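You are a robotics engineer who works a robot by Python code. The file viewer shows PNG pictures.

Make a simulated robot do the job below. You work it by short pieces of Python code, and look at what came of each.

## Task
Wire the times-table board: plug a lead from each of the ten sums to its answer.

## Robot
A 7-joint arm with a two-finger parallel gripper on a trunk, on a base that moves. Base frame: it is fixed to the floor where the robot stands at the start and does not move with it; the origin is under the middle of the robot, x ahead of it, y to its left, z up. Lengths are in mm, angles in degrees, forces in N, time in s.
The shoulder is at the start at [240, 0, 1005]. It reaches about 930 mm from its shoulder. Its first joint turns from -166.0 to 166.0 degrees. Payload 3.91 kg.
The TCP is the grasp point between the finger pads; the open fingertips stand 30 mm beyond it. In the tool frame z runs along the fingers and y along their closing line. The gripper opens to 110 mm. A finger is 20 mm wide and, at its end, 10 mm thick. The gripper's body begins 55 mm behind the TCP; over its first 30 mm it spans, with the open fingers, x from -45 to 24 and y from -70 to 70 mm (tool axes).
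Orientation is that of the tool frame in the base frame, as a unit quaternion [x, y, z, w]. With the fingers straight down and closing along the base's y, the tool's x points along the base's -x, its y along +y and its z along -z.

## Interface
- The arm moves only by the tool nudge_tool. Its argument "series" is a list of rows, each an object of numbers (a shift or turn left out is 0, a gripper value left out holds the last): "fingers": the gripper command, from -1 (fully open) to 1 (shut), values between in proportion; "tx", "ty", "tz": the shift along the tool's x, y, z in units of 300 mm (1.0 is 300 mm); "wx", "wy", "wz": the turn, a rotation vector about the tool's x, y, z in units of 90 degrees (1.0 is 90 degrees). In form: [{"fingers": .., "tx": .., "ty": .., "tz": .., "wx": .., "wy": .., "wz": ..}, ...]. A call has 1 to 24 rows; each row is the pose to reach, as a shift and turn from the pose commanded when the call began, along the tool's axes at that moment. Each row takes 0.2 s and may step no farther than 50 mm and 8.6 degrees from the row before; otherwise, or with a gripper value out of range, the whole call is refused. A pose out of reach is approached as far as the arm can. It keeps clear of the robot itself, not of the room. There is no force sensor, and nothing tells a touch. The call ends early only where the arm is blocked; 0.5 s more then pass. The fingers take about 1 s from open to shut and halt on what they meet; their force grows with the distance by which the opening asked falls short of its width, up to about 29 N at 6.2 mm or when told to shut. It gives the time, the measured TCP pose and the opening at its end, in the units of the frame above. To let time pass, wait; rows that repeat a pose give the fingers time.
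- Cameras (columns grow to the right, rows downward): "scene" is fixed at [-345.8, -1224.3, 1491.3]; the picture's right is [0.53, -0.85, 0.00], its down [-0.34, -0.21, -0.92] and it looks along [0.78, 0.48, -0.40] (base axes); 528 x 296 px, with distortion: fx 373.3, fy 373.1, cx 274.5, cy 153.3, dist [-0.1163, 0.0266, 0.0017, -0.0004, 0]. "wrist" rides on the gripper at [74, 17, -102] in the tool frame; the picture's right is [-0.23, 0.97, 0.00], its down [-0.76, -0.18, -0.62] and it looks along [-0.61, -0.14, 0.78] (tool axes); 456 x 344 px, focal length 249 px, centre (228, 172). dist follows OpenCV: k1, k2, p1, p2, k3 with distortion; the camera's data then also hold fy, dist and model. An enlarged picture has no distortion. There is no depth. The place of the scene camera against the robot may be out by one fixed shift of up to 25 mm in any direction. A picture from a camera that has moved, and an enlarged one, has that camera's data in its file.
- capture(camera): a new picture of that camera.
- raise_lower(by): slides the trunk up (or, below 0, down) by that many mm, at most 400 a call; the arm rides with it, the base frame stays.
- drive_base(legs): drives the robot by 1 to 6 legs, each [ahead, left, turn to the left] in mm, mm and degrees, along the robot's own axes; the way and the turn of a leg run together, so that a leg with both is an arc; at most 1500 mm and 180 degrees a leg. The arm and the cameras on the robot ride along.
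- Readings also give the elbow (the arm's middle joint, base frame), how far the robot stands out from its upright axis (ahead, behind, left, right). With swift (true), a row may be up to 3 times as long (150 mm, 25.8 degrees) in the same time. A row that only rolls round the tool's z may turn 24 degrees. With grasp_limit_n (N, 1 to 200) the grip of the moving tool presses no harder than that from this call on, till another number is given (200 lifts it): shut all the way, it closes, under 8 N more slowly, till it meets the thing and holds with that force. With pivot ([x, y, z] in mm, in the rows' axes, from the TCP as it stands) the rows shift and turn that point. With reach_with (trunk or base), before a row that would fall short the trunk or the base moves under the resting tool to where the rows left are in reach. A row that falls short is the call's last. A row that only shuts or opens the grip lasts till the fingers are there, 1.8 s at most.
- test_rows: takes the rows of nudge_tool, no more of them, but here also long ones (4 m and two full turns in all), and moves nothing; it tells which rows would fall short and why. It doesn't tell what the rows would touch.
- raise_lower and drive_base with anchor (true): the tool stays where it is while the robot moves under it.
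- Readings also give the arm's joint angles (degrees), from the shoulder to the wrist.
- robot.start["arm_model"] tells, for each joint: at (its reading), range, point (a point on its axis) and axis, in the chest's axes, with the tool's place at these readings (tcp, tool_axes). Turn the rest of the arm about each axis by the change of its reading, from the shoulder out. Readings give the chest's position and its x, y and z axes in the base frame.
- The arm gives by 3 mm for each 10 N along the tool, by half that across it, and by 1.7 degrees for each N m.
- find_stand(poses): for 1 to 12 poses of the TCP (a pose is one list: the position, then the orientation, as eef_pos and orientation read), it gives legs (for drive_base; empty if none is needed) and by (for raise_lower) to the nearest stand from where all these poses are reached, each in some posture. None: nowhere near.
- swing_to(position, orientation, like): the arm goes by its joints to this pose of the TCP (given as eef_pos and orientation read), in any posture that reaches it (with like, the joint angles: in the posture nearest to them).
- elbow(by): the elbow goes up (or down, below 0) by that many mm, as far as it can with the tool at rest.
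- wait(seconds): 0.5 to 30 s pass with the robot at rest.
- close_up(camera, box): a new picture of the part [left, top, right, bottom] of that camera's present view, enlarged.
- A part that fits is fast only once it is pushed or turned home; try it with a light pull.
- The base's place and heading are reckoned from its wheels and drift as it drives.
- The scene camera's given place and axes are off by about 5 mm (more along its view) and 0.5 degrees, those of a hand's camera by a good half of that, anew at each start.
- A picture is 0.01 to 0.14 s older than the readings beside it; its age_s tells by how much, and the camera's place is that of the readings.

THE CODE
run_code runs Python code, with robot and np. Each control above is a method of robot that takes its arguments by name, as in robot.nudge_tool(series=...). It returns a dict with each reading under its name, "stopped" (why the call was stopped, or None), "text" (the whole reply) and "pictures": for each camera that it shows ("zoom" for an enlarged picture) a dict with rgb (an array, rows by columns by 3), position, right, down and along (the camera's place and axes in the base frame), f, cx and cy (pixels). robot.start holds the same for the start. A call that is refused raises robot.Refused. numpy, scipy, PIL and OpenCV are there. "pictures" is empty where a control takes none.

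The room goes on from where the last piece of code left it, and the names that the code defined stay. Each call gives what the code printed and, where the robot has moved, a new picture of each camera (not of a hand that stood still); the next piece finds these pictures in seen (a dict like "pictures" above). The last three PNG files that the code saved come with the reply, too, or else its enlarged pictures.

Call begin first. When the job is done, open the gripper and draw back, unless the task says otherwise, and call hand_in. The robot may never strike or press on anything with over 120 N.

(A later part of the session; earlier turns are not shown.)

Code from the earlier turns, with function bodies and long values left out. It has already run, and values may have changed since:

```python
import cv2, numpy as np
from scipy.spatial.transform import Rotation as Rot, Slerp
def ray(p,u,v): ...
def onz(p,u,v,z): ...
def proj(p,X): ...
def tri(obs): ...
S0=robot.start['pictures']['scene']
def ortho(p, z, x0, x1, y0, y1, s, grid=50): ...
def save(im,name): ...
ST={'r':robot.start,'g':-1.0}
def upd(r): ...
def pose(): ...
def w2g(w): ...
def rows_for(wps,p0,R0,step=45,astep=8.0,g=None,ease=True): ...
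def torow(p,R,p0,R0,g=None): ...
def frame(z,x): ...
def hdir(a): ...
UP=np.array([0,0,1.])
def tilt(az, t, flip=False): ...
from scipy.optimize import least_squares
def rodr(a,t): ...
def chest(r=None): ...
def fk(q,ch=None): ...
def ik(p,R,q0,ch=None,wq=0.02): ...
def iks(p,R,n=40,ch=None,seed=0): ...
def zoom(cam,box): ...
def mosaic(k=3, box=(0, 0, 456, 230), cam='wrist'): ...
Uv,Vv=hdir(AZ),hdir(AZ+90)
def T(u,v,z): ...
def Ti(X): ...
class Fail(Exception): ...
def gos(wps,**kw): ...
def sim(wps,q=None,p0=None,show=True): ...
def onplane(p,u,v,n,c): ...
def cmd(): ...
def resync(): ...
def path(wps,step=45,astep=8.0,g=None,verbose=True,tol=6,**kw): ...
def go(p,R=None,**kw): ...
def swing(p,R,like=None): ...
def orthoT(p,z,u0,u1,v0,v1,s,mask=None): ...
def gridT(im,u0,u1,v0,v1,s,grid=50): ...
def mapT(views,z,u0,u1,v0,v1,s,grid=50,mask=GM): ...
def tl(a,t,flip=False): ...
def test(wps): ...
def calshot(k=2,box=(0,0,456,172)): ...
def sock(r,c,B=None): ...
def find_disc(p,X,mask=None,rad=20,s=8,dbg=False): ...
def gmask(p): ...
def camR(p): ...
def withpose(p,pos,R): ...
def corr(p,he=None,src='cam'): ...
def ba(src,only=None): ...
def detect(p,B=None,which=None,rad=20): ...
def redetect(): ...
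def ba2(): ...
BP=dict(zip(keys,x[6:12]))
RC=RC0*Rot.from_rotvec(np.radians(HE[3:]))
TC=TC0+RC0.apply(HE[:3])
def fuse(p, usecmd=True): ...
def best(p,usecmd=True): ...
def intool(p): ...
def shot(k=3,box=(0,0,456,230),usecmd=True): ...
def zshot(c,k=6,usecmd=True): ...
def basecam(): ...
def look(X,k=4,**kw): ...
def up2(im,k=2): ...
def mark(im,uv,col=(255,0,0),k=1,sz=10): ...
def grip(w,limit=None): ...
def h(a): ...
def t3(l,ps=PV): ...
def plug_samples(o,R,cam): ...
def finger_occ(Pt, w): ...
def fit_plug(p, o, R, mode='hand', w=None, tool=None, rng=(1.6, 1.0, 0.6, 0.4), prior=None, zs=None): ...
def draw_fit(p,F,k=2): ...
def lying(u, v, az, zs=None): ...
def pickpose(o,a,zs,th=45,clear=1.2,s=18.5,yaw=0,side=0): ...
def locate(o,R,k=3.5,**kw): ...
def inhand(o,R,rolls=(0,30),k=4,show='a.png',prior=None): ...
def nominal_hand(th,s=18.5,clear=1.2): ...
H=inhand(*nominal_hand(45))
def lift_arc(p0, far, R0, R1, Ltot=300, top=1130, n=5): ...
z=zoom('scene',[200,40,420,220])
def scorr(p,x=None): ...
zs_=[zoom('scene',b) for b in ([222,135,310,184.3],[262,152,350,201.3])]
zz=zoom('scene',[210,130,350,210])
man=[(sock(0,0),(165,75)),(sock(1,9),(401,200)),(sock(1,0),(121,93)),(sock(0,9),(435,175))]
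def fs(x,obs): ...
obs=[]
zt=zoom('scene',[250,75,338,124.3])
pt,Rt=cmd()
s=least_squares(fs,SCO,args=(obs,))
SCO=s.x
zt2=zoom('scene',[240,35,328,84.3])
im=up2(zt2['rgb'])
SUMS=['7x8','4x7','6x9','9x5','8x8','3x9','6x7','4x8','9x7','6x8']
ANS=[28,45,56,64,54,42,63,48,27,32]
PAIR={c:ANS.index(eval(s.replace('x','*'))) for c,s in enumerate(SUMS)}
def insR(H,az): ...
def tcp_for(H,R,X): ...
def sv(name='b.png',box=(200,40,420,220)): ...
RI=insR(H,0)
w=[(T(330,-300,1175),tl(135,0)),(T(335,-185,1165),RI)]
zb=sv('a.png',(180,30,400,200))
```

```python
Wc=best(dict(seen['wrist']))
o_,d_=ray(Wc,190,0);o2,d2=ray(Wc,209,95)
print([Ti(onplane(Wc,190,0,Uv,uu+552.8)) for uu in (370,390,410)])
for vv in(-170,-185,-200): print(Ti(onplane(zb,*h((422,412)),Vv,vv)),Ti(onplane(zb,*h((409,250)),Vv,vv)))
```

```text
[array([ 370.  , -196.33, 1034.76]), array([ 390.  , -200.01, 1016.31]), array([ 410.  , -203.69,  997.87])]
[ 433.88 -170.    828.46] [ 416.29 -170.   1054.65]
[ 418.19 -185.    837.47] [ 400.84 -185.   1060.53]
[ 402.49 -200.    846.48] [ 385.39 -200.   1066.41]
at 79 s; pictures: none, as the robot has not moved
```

```python
def lay_arc(p0,p1,n=6):
    # quarter ellipse from p0 (top) to p1 (low): first sideways, then down
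    out=[]
    for i in range(1,n+1):
        a=i/n*np.pi/2;t=i/n
        hx=0.8*np.sin(a)+0.2*t;vz=0.8*(1-np.cos(a))+0.2*t
        p=p0+(p1-p0)*hx;p[2]=p0[2]+(p1[2]-p0[2])*vz;out.append(p)
    return out
S=sock(1,7);pend=tcp_for(H,RI,S+UP*25)
go(T(335,-152,1165),RI,step=12);upd(robot.wait(seconds=1))
p0=T(335,-152,1112);w=[(p0,RI)]+[(p,RI) for p in lay_arc(p0,pend)]
sim(w);test(w)
gos(w[:4],step=20);sv('a.png',(200,70,376,219))
gos(w[4:],step=20);sv('b.png',(200,110,376,219))
```

```text
at [ 334.21 -151.41 1165.4 ] err [-0.69  0.71  0.4 ] [-0.21 -0.03 -0.11] w 13.1 q [-82.  98.  72. 121. -76. -67. -45.]
sim err 0.0 margin 17 [-38.  78. 108. 118. -25. -78. -92.] elbow [ 123. -101. 1085.]
7 every row is in reach
at [ 341.02 -348.47 1030.1 ] err [-0.43 -1.06 -0.18] [-0.14  0.07  0.03] w 13.1 q [-55.  93.  90. 129. -48. -77. -80.]
at [ 342.59 -445.31  865.8 ] err [-1.79  0.43 -1.76] [-0.12 -0.14 -0.07] w 13.1 q [-38.  79. 108. 118. -26. -78. -93.]
at 90 s; pictures: scene, wrist, a.png, b.png
```

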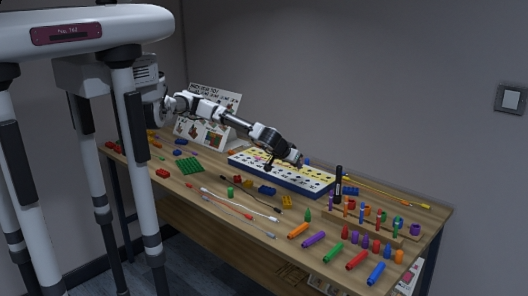

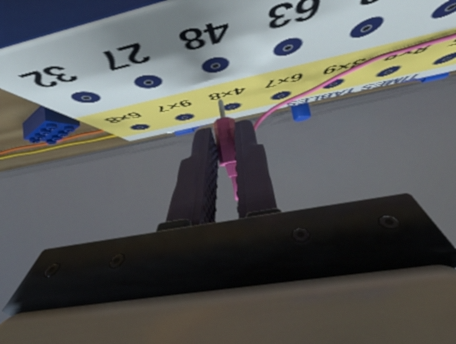

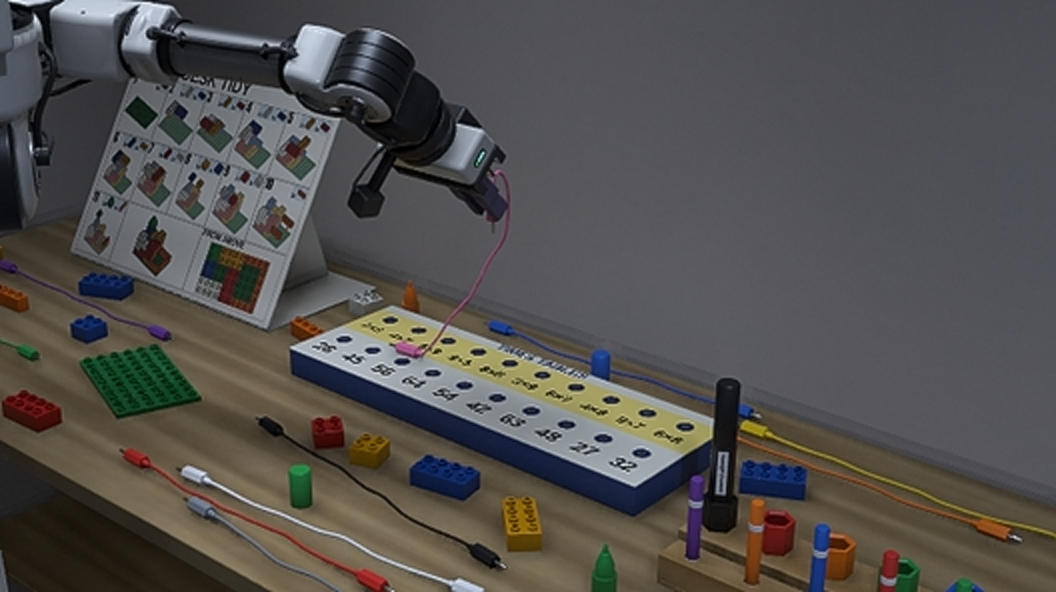

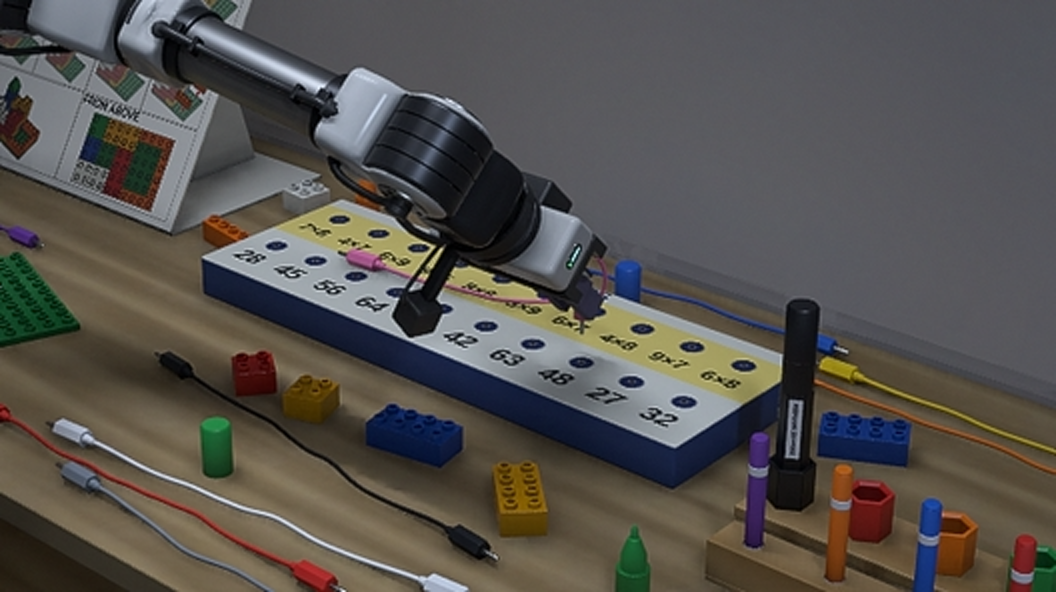

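```python
def board_pose(m,verbose=True,sig=(0.7,0.1)):
    pt,Rt=m['tool'];x=np.zeros(6)
    def cam(x):
        R=Rot.from_rotvec(np.radians(x[3:]))*Rt;p=pt+x[:3];o=withpose(m,p+R.apply(TC),R*RC);o['tool']=(p,R);return o
    for it in range(2):
        ob=detect(cam(x))
        if not ob: print('no sockets');return m,[]
        X=np.array([sock(a,b) for a,b,_,_ in ob]);uv=np.array([o[2] for o in ob])
        def f(x):
            e=((proj(cam(x),X)-uv)/0.4).ravel();e=np.sign(e)*np.sqrt(4*np.log1p(e*e/4))
            return np.r_[e,x[:3]/sig[0],x[3:]/sig[1]]
        s=least_squares(f,x);x=s.x
    if verbose: print('board fit n',len(ob),'dx',x,'rms px',round(float((proj(cam(x),X)-uv).std()),2))
    return cam(x),ob
def measure(r_,c_,H,show=True,refit=True):
    m=shot(3,(0,0,456,114.6)) if True else None
    m,ob=board_pose(m)
    if refit: H=inhand(H['o'],H['R'],rolls=(0,),show=None,prior=[1,0.5,1,2,2,5])
    pt,Rt=m['tool'];tip=pt+Rt.apply(H['tip']);S=sock(r_,c_);d=tip-S;ax=Rt.apply(H['axis'])
    dd=np.array([d@Uv,d@Vv,d[2]]);print('tip-socket (u,v,z)',dd,'lean',np.degrees([ax@Uv,ax@Vv]).round(1),'target seen',any(o[0]==r_ and o[1]==c_ for o in ob))
    if show and refit:
        z=H['z'];zc=withpose(z,m['position'],camR(m));im=draw_fit(intool(z),H)
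        mark(im,proj(zc,S),(255,0,0),2);mark(im,proj(zc,np.r_[tip[:2],S[2]]),(0,255,255),2,6);save(im[::-1,::-1],'a.png')
    return d,H,m
def scheck(r_,c_,H,m,name='b.png'):
    S=sock(r_,c_);c=proj(scorr(S0),S+UP*10)[0];z=scorr(zoom('scene',[c[0]-44,c[1]-24.67,c[0]+44,c[1]+24.67]))
    pt,Rt=m['tool'];im=up2(z['rgb'],6);mark(im,proj(z,S),(255,0,0),6);mark(im,proj(z,pt+Rt.apply(H['tip'])),(255,255,0),6)
    cc=((proj(z,S+UP*12)[0]+0.5)*6).astype(int);save(im[max(cc[1]-260,0):cc[1]+220,max(cc[0]-320,0):cc[0]+320],name)
d,H,m=measure(1,7,H)
go(cmd()[0]-d+UP*6,step=10)
d,H,m=measure(1,7,H);scheck(1,7,H,m)
```

```text
board fit n 8 dx [ 0.19 -0.23 -0.07 -0.02  0.02 -0.02] rms px 0.38
hand: tip [17.    0.35 49.84] pitch 45.7 side -0.0 roll0 0 x [-0.    0.15  0.14 -0.74 -0.39 -0.2 ] score 0.89 62
tip-socket (u,v,z) [-1.41 -0.6  24.11] lean [-0.7  0.3] target seen True
at [ 343.84 -444.3   847.8 ] err [-1.88  0.86 -1.64] [-0.21  0.07 -0.12] w 13.1 q [-37.  78. 110. 116. -23. -77. -93.]
board fit n 6 dx [-0.1  -0.43 -0.01 -0.06  0.04 -0.  ] rms px 0.17
hand: tip [17.01  0.3  49.85] pitch 46.0 side -0.1 roll0 0 x [-0.04 -0.03  0.06 -0.27  0.08 -0.01] score 0.92 62
tip-socket (u,v,z) [-0.42  0.15  5.73] lean [-1.   0.1] target seen True
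at 91 s; pictures: scene, wrist, a.png, b.png
```

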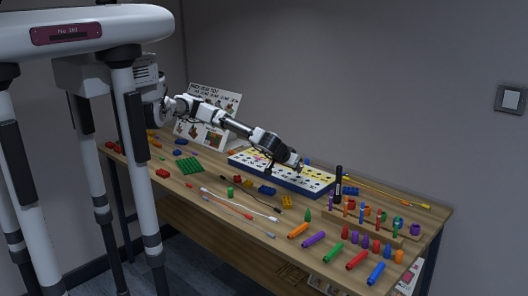

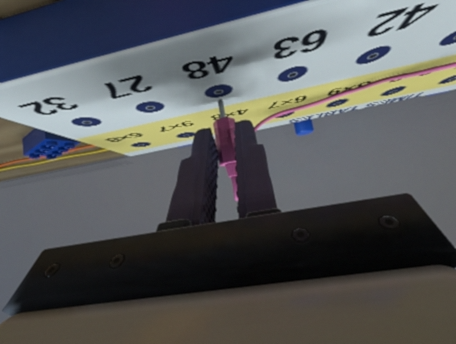

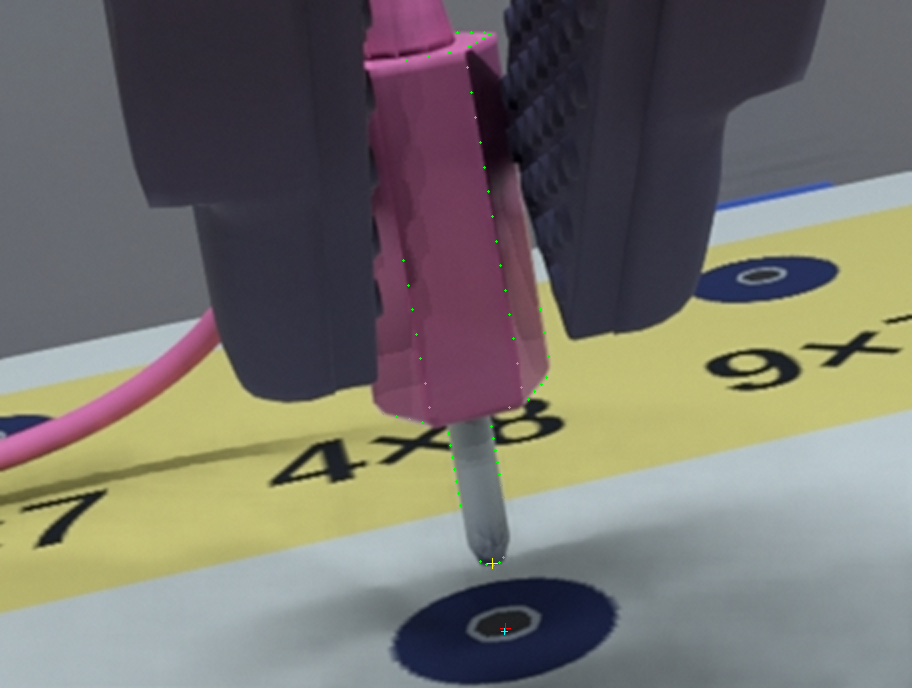

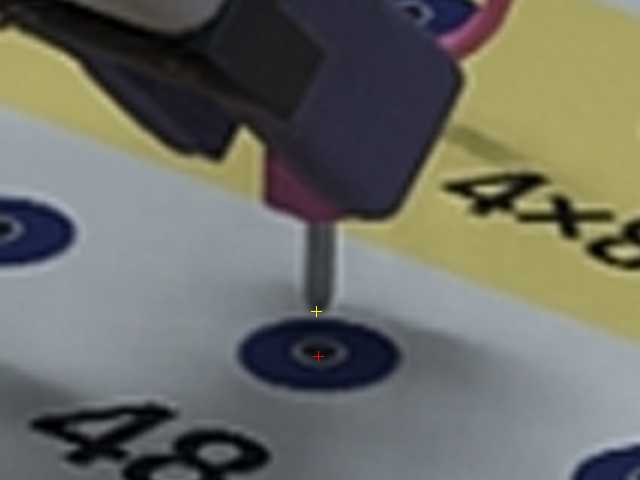

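```python
go(cmd()[0]-d-UP*5,step=3)
d,H,m=measure(1,7,H);scheck(1,7,H,m)
```

```text
at [ 345.15 -444.91  841.7 ] err [-1.07  0.27  2.99] [-0.17 -0.29  0.03] w 13.1 q [-37.  77. 111. 115. -22. -76. -93.]
board fit n 4 dx [ 0.35  0.14  0.58 -0.01 -0.01 -0.03] rms px 0.2
hand: tip [17.1   0.33 49.77] pitch 46.2 side -0.0 roll0 0 x [ 0.05  0.02 -0.05 -0.19 -0.05  0.37] score 0.86 62
tip-socket (u,v,z) [ 1.78  0.17 -1.12] lean [-0.9  0.2] target seen False
at 92 s; pictures: scene, wrist, a.png, b.png
```

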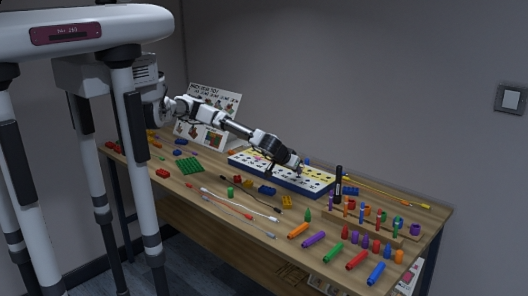

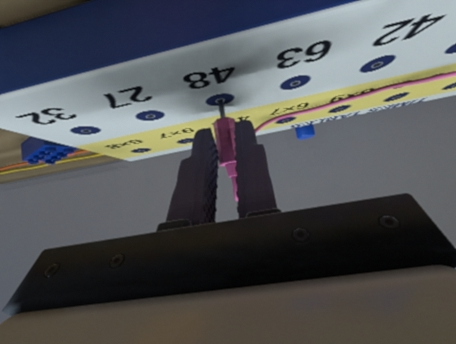

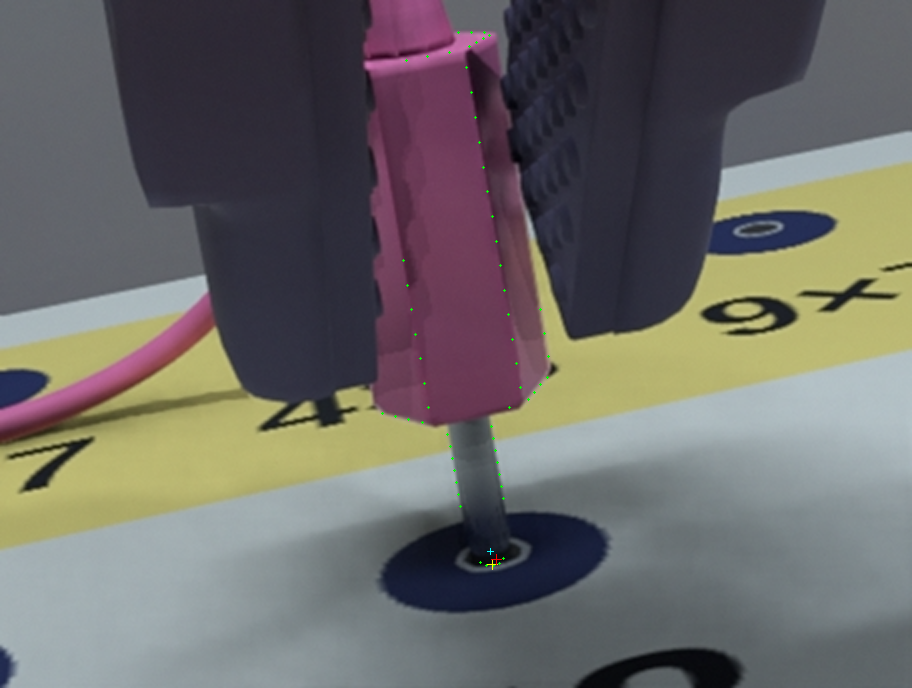

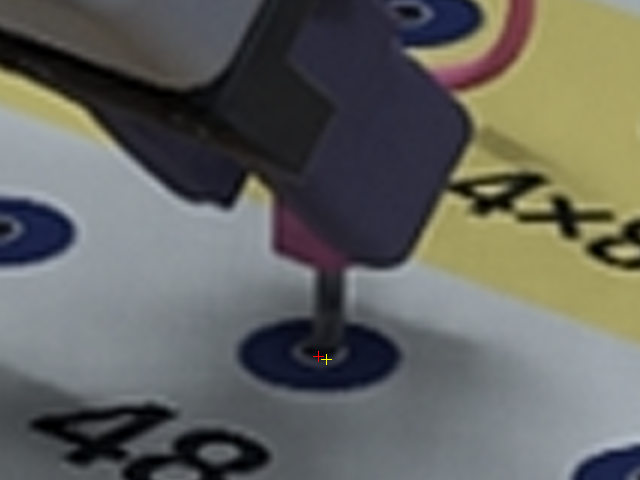

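```python
LOG=[]
def rel(du=0,dv=0,dz=0,step=3,**kw): go(cmd()[0]+Uv*du+Vv*dv+UP*dz,step=step,**kw)
rel(-1.6,-0.1,5.5)
d,H,m=measure(1,7,H);print('tool-cmd',m['tool'][0]-cmd()[0])
upd(robot.wait(seconds=1))
d,H,m=measure(1,7,H);print('tool-cmd',m['tool'][0]-cmd()[0])
```

```text
at [ 344.1  -444.67  844.9 ] err [-0.47  0.52  0.69] [-0.14  0.07  0.03] w 13.1 q [-37.  78. 111. 116. -23. -76. -94.]
board fit n 4 dx [-0.01  0.47 -1.37 -0.04  0.04  0.02] rms px 0.18
hand: tip [17.15  0.35 49.74] pitch 46.2 side 0.0 roll0 0 x [ 0.05 -0.   -0.03  0.01 -0.08  0.2 ] score 0.92 62
tip-socket (u,v,z) [0.33 0.24 0.55] lean [-1.2  0.3] target seen False
tool-cmd [ 0.29 -0.32 -0.98]
board fit n 4 dx [ 0.01  0.39 -1.46 -0.04  0.04  0.01] rms px 0.19
hand: tip [17.33  0.36 49.48] pitch 46.7 side -0.0 roll0 0 x [ 0.1   0.03 -0.17 -0.49  0.07 -0.38] score 0.87 62
tip-socket (u,v,z) [0.04 0.13 0.5 ] lean [-1.7  0.2] target seen False
tool-cmd [ 0.31 -0.44 -1.08]
at 93 s; pictures: scene, wrist, a.png
```

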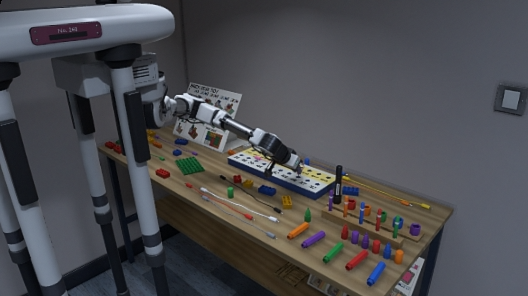

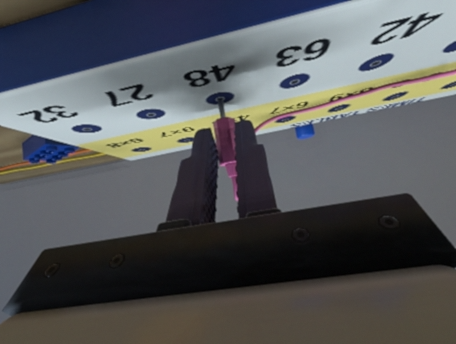

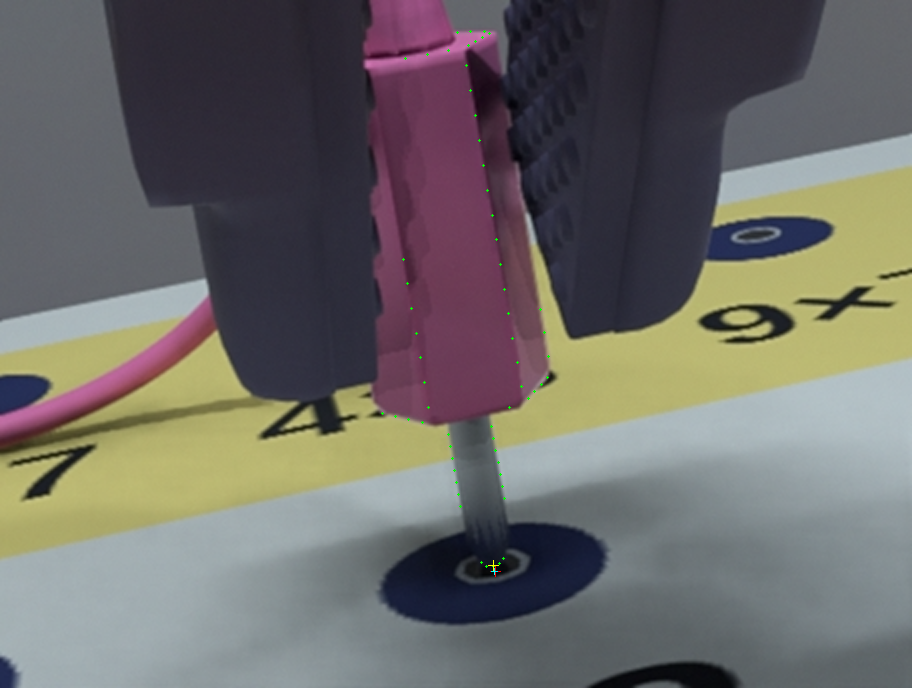

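```python
HA=dict(H);HA['o'],HA['R']=nominal_hand(45);HA['o']=HA['o']+[0.1,0.2,0.2]
rel(-0.3,-0.15,-6,step=2)
d,H,m=measure(1,7,HA);print('tool-cmd',m['tool'][0]-cmd()[0]);scheck(1,7,H,m)
```

```text
at [ 343.18 -444.61  840.  ] err [-1.05  0.82  1.79] [-0.17 -0.29  0.03] w 13.1 q [-37.  77. 111. 115. -22. -76. -94.]
board fit n 3 dx [ 0.28 -0.65  0.33 -0.01 -0.01  0.04] rms px 0.08
hand: tip [17.34  0.38 49.45] pitch 46.6 side -0.1 roll0 0 x [ 0.2   0.2  -0.08 -1.63  0.07 -0.68] score 0.8 62
tip-socket (u,v,z) [ 0.14  0.28 -3.75] lean [-1.5  0.2] target seen False
tool-cmd [ 0.62 -0.29  0.58]
at 95 s; pictures: scene, wrist, a.png, b.png
```

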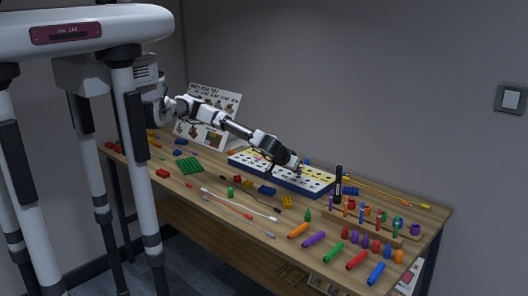

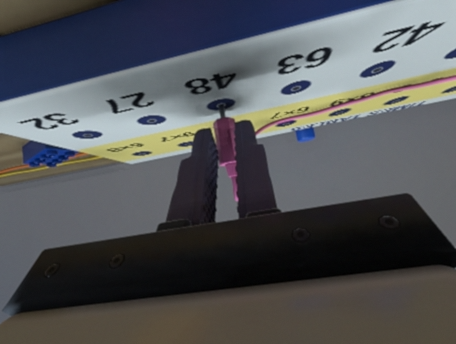

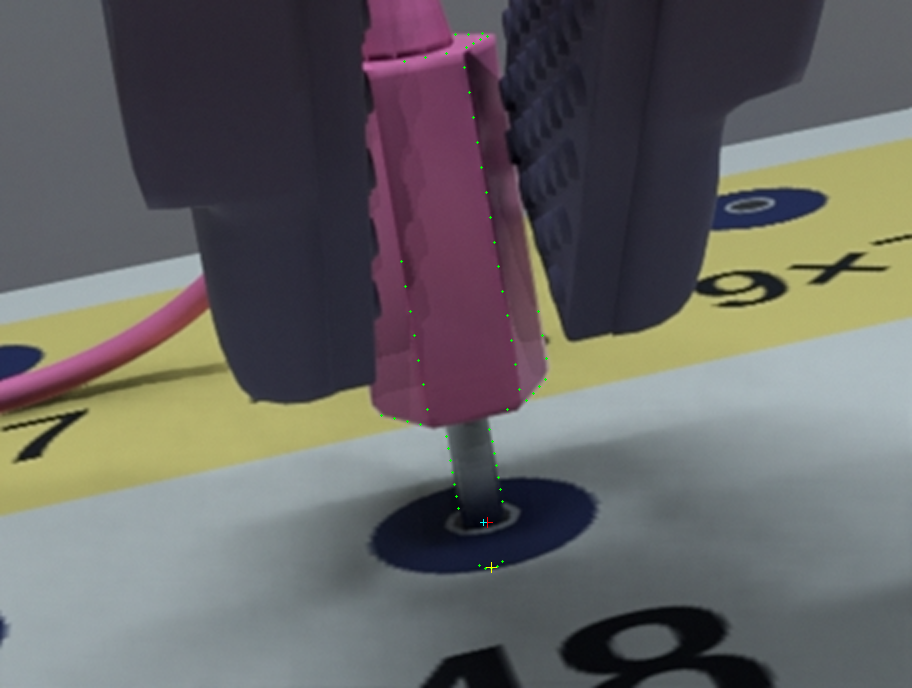

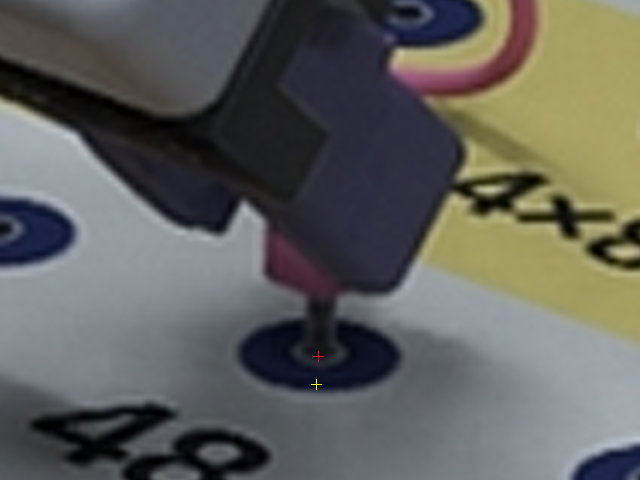

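```python
for dz in (-6,-4,-3):
    rel(0,0,dz,step=2,tol=12)
    d,H,m=measure(1,7,HA);print('tool-cmd',m['tool'][0]-cmd()[0])
scheck(1,7,H,m)
```

```text
at [ 345.37 -444.37  834.2 ] err [1.15 0.72 1.99] [-0.18 -0.4   0.04] w 13.1 q [-37.  76. 112. 115. -21. -76. -94.]
board fit n 3 dx [ 0.43 -0.54  0.19 -0.   -0.03  0.03] rms px 0.11
hand: tip [16.69  0.25 50.13] pitch 44.6 side -0.3 roll0 0 x [-0.1   0.14  0.24  0.37  0.34 -0.71] score 0.62 62
tip-socket (u,v,z) [ 0.82  0.08 -8.15] lean [ 0.7 -0. ] target seen False
tool-cmd [ 0.21 -0.27  2.13]
at [ 343.48 -444.56  832.4 ] err [-0.75  0.82  4.19] [-0.24 -0.65  0.14] w 13.1 q [-37.  76. 112. 115. -21. -76. -94.]
board fit n 3 dx [ 0.53 -0.59  0.33  0.01 -0.05  0.01] rms px 0.12
hand: tip [16.77  0.36 50.  ] pitch 44.5 side -0.2 roll0 0 x [-0.01  0.21  0.09  0.46  0.19 -0.62] score 0.62 62
tip-socket (u,v,z) [ 0.68  0.19 -9.68] lean [1.  0.1] target seen False
tool-cmd [ 0.02 -0.22  4.45]
at [ 343.75 -443.71  828.2 ] err [-0.35  1.62  2.99] [-0.2  -0.65  0.03] w 13.1 q [-37.  76. 112. 115. -20. -76. -94.]
board fit n 2 dx [ 0.77 -0.41  0.2  -0.01 -0.01 -0.03] rms px 0.1
hand: tip [16.94  0.36 49.8 ] pitch 44.6 side -0.2 roll0 0 x [ 0.15  0.21 -0.09  0.36  0.2  -0.43] score 0.54 62
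tip-socket (u,v,z) [  0.27   0.15 -13.81] lean [0.8 0. ] target seen False
tool-cmd [-0.01 -0.21  3.36]
at 97 s; pictures: scene, wrist, a.png, b.png
```

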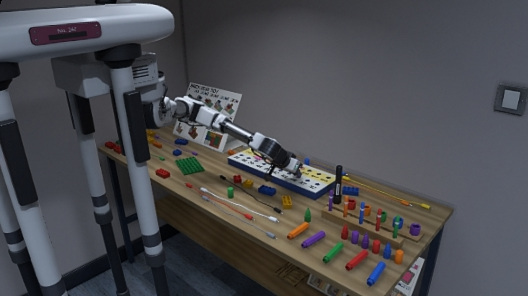

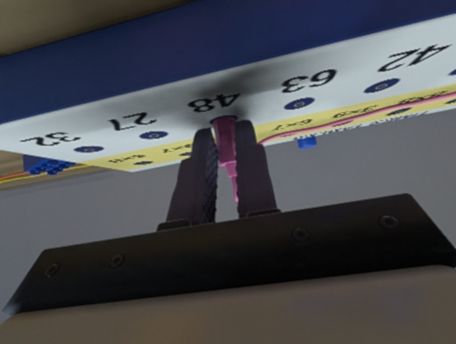

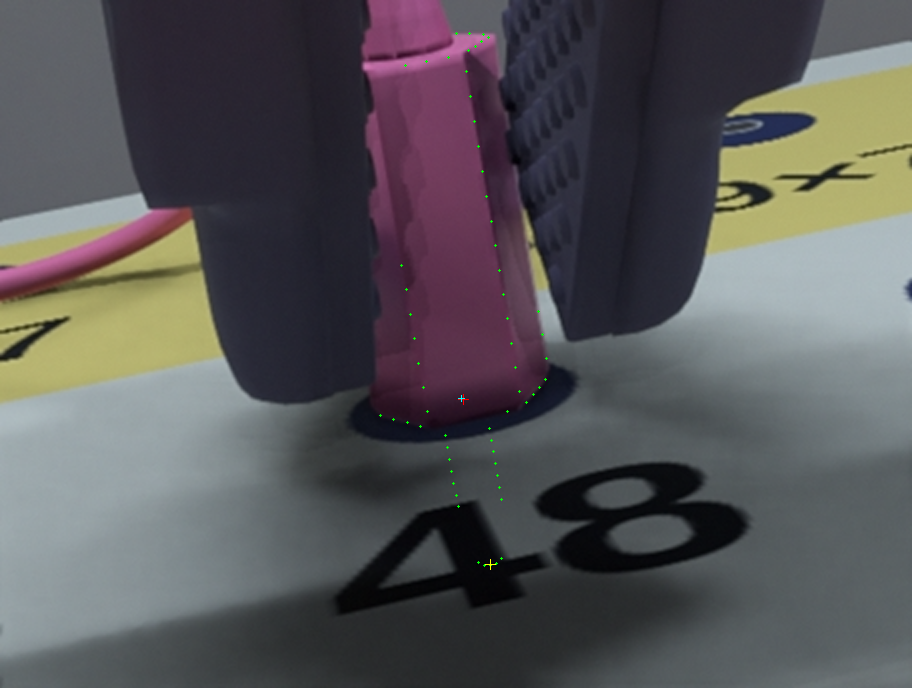

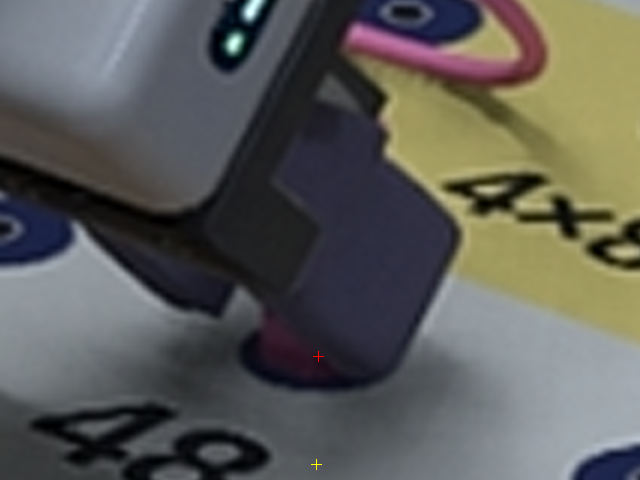

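```python
rel(0,0,-1.5,step=2,tol=12)
d,H,m=measure(1,7,HA);print('tool-cmd',m['tool'][0]-cmd()[0])
rel(0,0,7.2,step=2,tol=12)
d,H,m=measure(1,7,HA);print('tool-cmd',m['tool'][0]-cmd()[0])
```

```text
at [ 343.64 -443.63  828.1 ] err [-0.45  1.72  4.39] [-0.32 -0.79 -0.02] w 13.1 q [-37.  76. 112. 115. -20. -76. -94.]
board fit n 2 dx [ 0.98 -0.32  0.47 -0.   -0.02 -0.04] rms px 0.12
hand: tip [16.99  0.38 49.75] pitch 44.7 side -0.1 roll0 0 x [ 0.2   0.22 -0.14  0.33  0.13 -0.19] score 0.53 62
tip-socket (u,v,z) [  0.41   0.3  -13.89] lean [0.8 0.1] target seen False
tool-cmd [ 0.18 -0.09  4.76]
at [ 344.06 -443.76  828.4 ] err [-0.05  1.52 -2.51] [ 0.01 -0.16  0.23] w 13.1 q [-37.  76. 112. 115. -21. -76. -94.]
board fit n 2 dx [ 0.84 -0.4  -0.15 -0.02 -0.01 -0.04] rms px 0.13
hand: tip [17.16  0.39 49.64] pitch 45.6 side -0.1 roll0 0 x [ 0.2   0.21 -0.09 -0.6   0.08 -0.5 ] score 0.51 62
tip-socket (u,v,z) [ -0.13   0.19 -13.79] lean [-0.6  0.2] target seen False
tool-cmd [ 0.19 -0.29 -2.11]
at 98 s; pictures: scene, wrist, a.png
```

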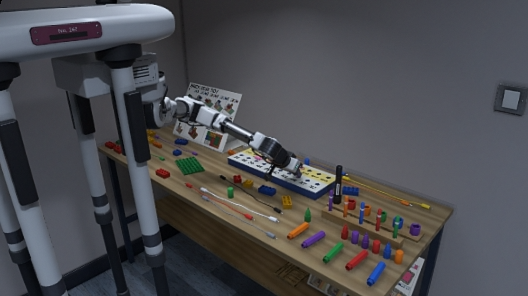

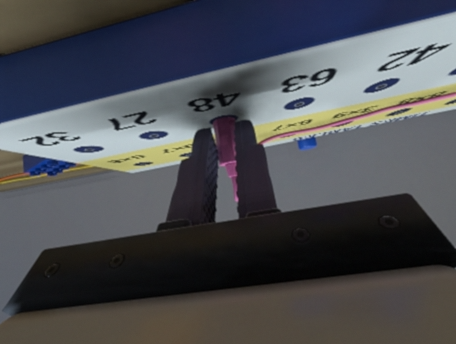

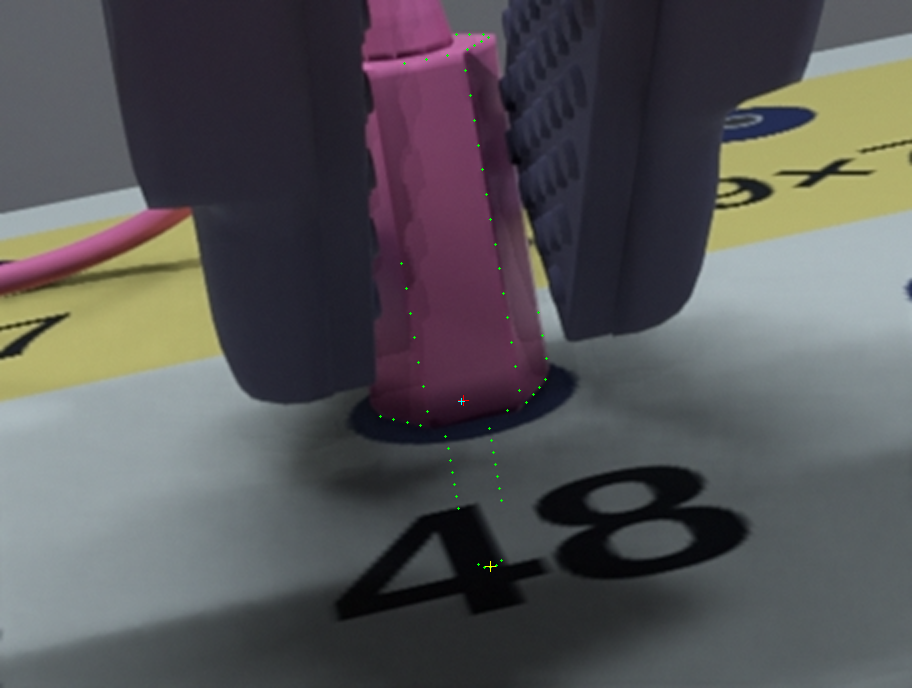

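```python
rel(0,0,-1.6,tol=12);grip(27)
p,R=cmd();zt=R.apply([0,0,1.])
gos([(p-zt*25,R)],step=10);gos([(p-zt*70+UP*20,R)],step=25)
sv('b.png',(215,115,361,197))
w=[(T(330,-350,1000),tl(135,10)),(T(400,-235,900),tl(90,50))];sim(w);test(w);gos(w)
m=shot(3);save(m['rgb'],'a.png')
```

```text
at [ 344.06 -443.76  828.4 ] err [-0.05  1.52 -0.91] [ 0.01 -0.16  0.23] w 13.1 q [-37.  76. 112. 115. -21. -76. -94.]
width 26.9
at [ 326.91 -446.07  846.8 ] err [ 0.12 -0.73 -0.2 ] [-0.   -0.31  0.23] w 26.9 q [-38.  77. 111. 119. -22. -79. -95.]
at [ 294.55 -445.02  899.9 ] err [-0.23  0.61  1.07] [-0.   -0.31  0.23] w 26.9 q [-39.  81. 107. 128. -27. -86. -96.]
sim err 0.0 margin 10 [ -25.   96.  119.   80.  -72. -103.   36.] elbow [ 165. -166. 1189.]
3 every row is in reach
at [ 399.9  -233.14  900.1 ] err [0.19 1.86 0.1 ] [-0.03  0.08 -0.19] w 26.9 q [ -23.   99.  123.   80.  -76. -100.   35.]
at 106 s; pictures: scene, wrist, b.png, a.png
```

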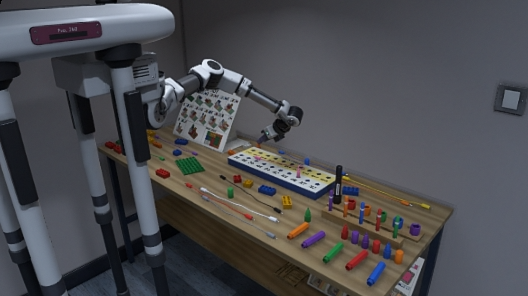

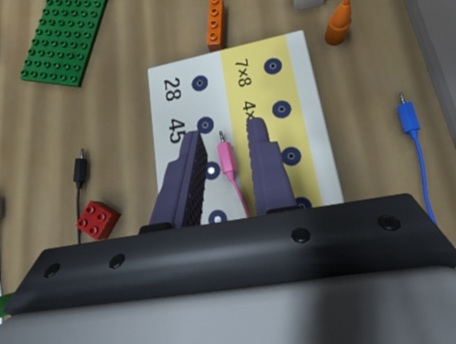

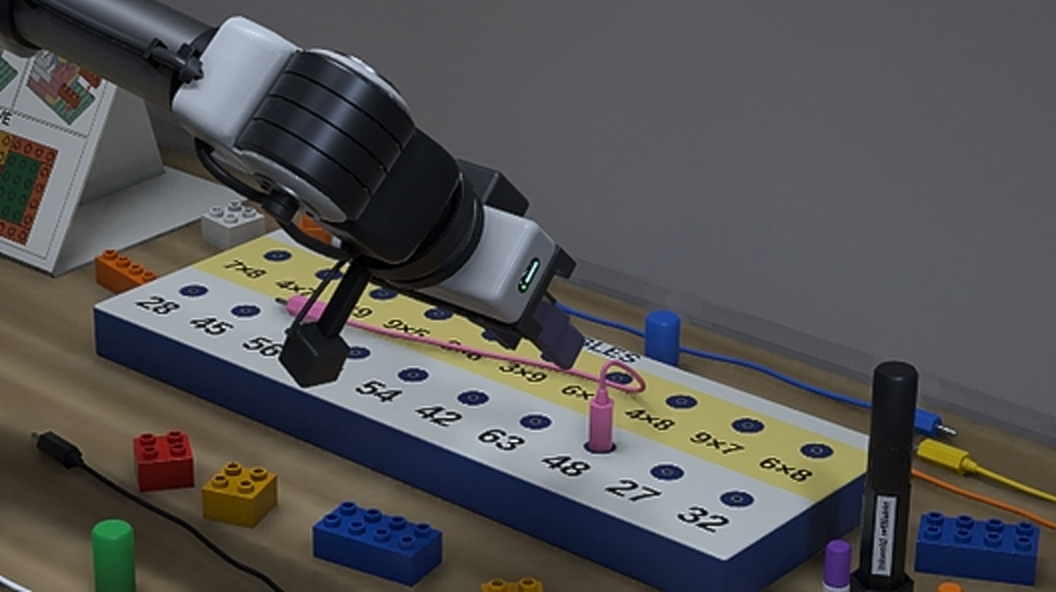

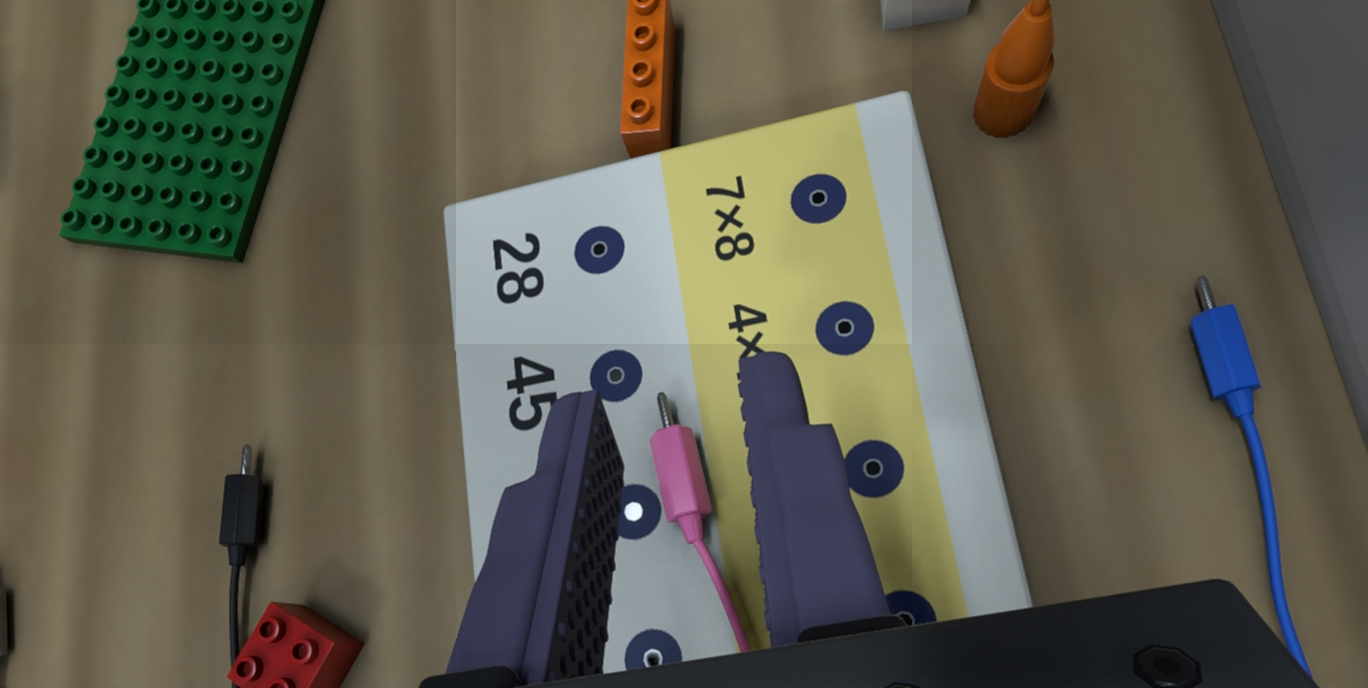

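```python
ZB=BP['z']
def guess(m,tip,rear,zs):
    a=Ti(onz(m,*tip,zs+6.24));b=Ti(onz(m,*rear,zs+6.24));az=np.degrees(np.arctan2(a[1]-b[1],a[0]-b[0]))
    print('guess',a,round(az,1),'len',np.linalg.norm(a-b).round(1));return lying(a[0],a[1],az,zs)
def prepick(o,R,zs,th,yaw=0,side=0,w=26,via=None):
    pp,RR=pickpose(o,R.apply([0,0,1]),zs,th,yaw=yaw,side=side)
    if abs(ST['r']['width']-w)>1.5: grip(w)
    wps=(via or [])+[(pp+UP*55,RR)];gos(wps,verbose=False);go(pp+UP*22,RR,step=15,verbose=False)
    F=locate(o,R,rng=(3,1.6,1.0,0.6,0.4));save(draw_fit(F['z'],F),'a.png');F['par']=dict(zs=zs,th=th,yaw=yaw,side=side);return F
def dopick(F,lift=25,clear=1.0):
    par=F['par'];pp,RR=pickpose(F['o'],F['axis'],par['zs'],par['th'],yaw=par['yaw'],side=par['side'],clear=clear)
    off=F['z']['tool'][0]-cmd()[0];pp=pp-np.clip(off,-1.5,1.5)*0.6
    go(pp+UP*7,RR,step=12,verbose=False);go(pp,RR,step=4,verbose=False)
    F1=locate(F['o'],F['R'],prior=[5,5,3,1,1,8]);pt,Rt=F1['z']['tool']
    low=(pt+Rt.apply([-10,0,30]))[2]-(F1['o'][2]-6.24);print('corner above surface',round(low,2),'tip in tool',Rt.inv().apply(F1['tip']-pt))
    if F1['score']>0.6 and low>2.0: rel(0,0,-(min(low,3.5)-1.0),verbose=False);print('lowered')
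    wd=grip(0)
    if not 10<wd<15.5: raise Fail('grip width')
    go(cmd()[0]+UP*lift,step=10)
    return inhand(*nominal_hand(par['th']))
o,R=guess(m,(661,393),(695,541),ZB)
F=prepick(o,R,ZB,55)
```

```text
guess [ 385.72 -174.45  801.62] 94.0 len 49.5
plug tip [ 385.65 -175.06  801.71] az 94.2 x [-0.13 -0.6   0.07  0.06  0.09  0.17] score 0.83 101
at 107 s; pictures: scene, wrist, a.png
```

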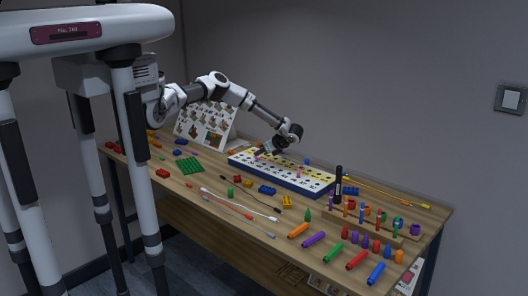

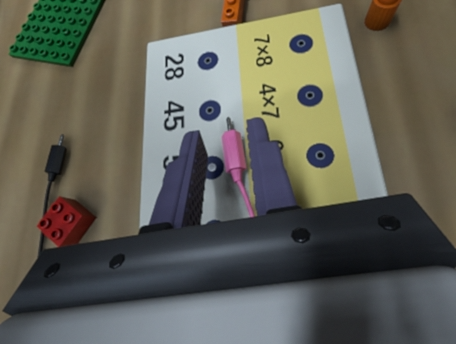

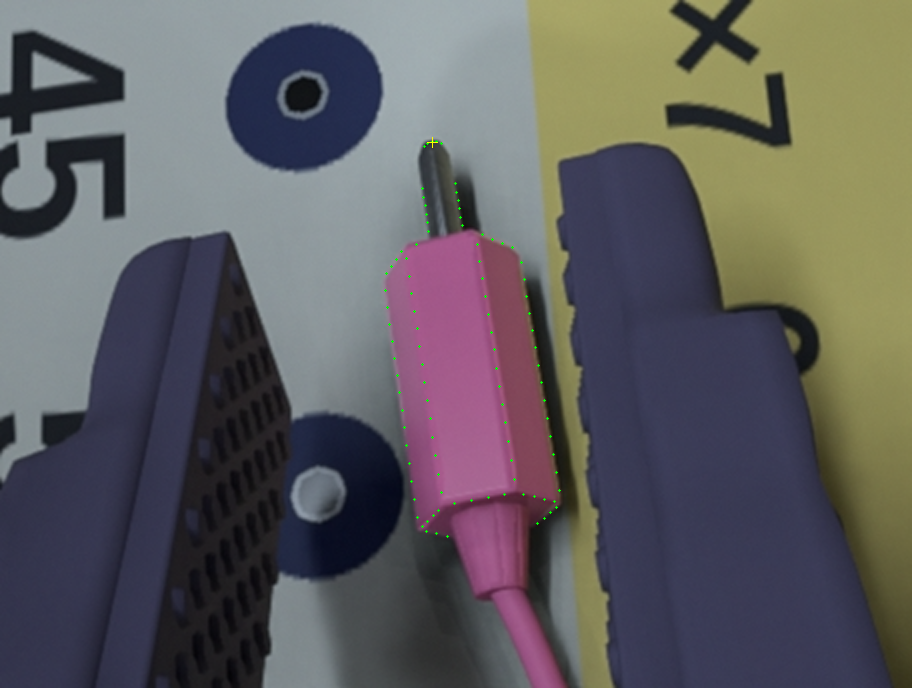

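```python
H=dopick(F);HA=H
RI=insR(H,-90);S=sock(0,9);pe=tcp_for(H,RI,S+UP*25)
w=[(T(395,-290,930),tl(92,40)),(T(420,-390,960),tl(90,0)),(T(450,-500,950),RI)]
sim(w+[(pe,RI)]);test(w+[(pe,RI)])
gos(w,step=25,astep=6);sv('b.png',(235,105,381,205))
```

```text
plug tip [ 385.69 -175.39  801.83] az 94.1 x [-0.01 -0.32  0.22 -0.34  0.32 -0.02] score 0.8 100
corner above surface 0.58 tip in tool [13.81 -1.4  54.38]
width 13.2
at [ 390.14 -225.87  846.6 ] err [ 0.28 -0.14 -0.6 ] [ 0.05 -0.11  0.31] w 13.2 q [ -19.   94.  128.   74.  -76. -101.   31.]
hand: tip [13.48  0.74 56.59] pitch 36.2 side 1.3 roll0 0 x [ 0.3   0.41  2.79 -1.19 -1.31 -1.41] score 0.9 65
sim err 0.0 margin 14 [ -24.   75.   87.   67. -105.  -64.   55.] elbow [ 159. -179. 1069.]
4 every row is in reach
at [ 449.63 -499.84  948.6 ] err [-0.34  0.22 -1.4 ] [-0.02  0.07 -0.15] w 13.2 q [ -26.   80.   83.   68. -108.  -70.   52.]
at 116 s; pictures: scene, wrist, a.png, b.png
```

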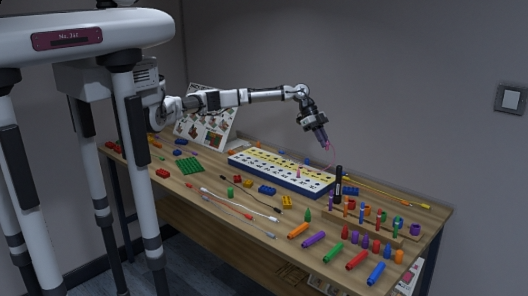

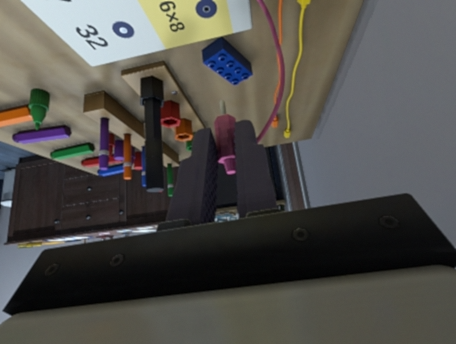

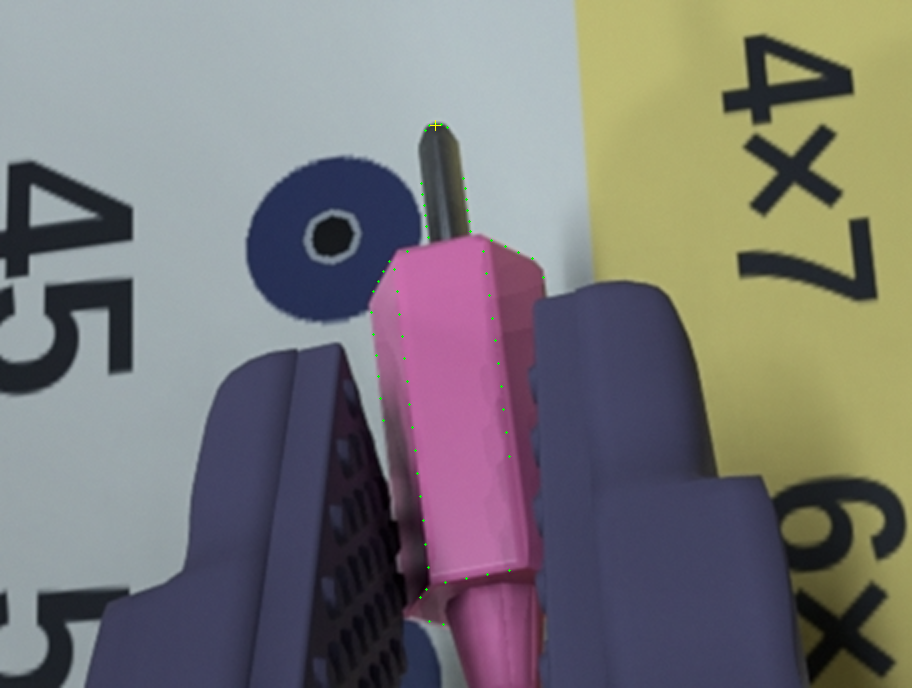

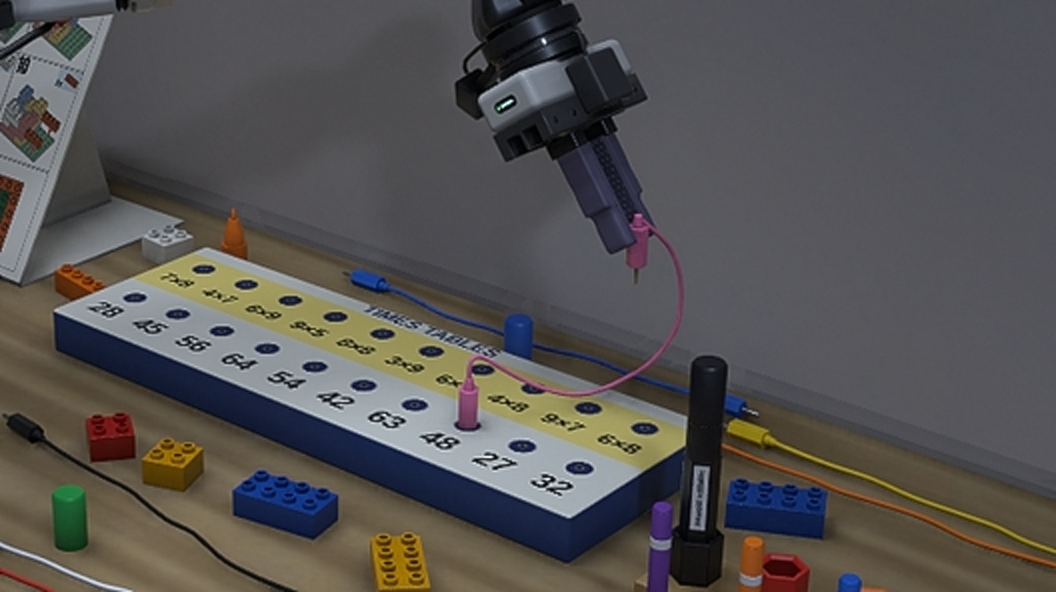

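```python
gos([(tcp_for(H,RI,S+UP*60+Uv*12),RI),(tcp_for(H,RI,S+UP*20),RI)],step=15)
H=inhand(*nominal_hand(55));HA=H
d,H,m=measure(0,9,HA);print('tool-cmd',m['tool'][0]-cmd()[0]);scheck(0,9,H,m);sv('c.png',(255,135,375,205))
```

```text
at [ 443.38 -518.55  867.8 ] err [-0.15 -1.33 -1.21] [-0.02  0.07 -0.15] w 13.2 q [ -24.   75.   87.   66. -105.  -64.   56.]
hand: tip [14.18  0.75 55.17] pitch 35.6 side 0.7 roll0 0 x [ 1.12  0.58  1.28 -0.61 -0.69 -1.57] score 0.87 63
board fit n 3 dx [ 0.33  0.97 -0.36 -0.07 -0.06 -0.06] rms px 0.93
hand: tip [14.22  0.78 55.09] pitch 35.7 side 0.7 roll0 0 x [ 0.02  0.02 -0.07 -0.06 -0.03 -0.06] score 0.88 62
tip-socket (u,v,z) [ 0.83  1.85 20.09] lean [-0.6 -0.6] target seen True
tool-cmd [ 0.84  0.29 -0.7 ]
at 118 s; pictures: scene, wrist, a.png, b.png, c.png
```

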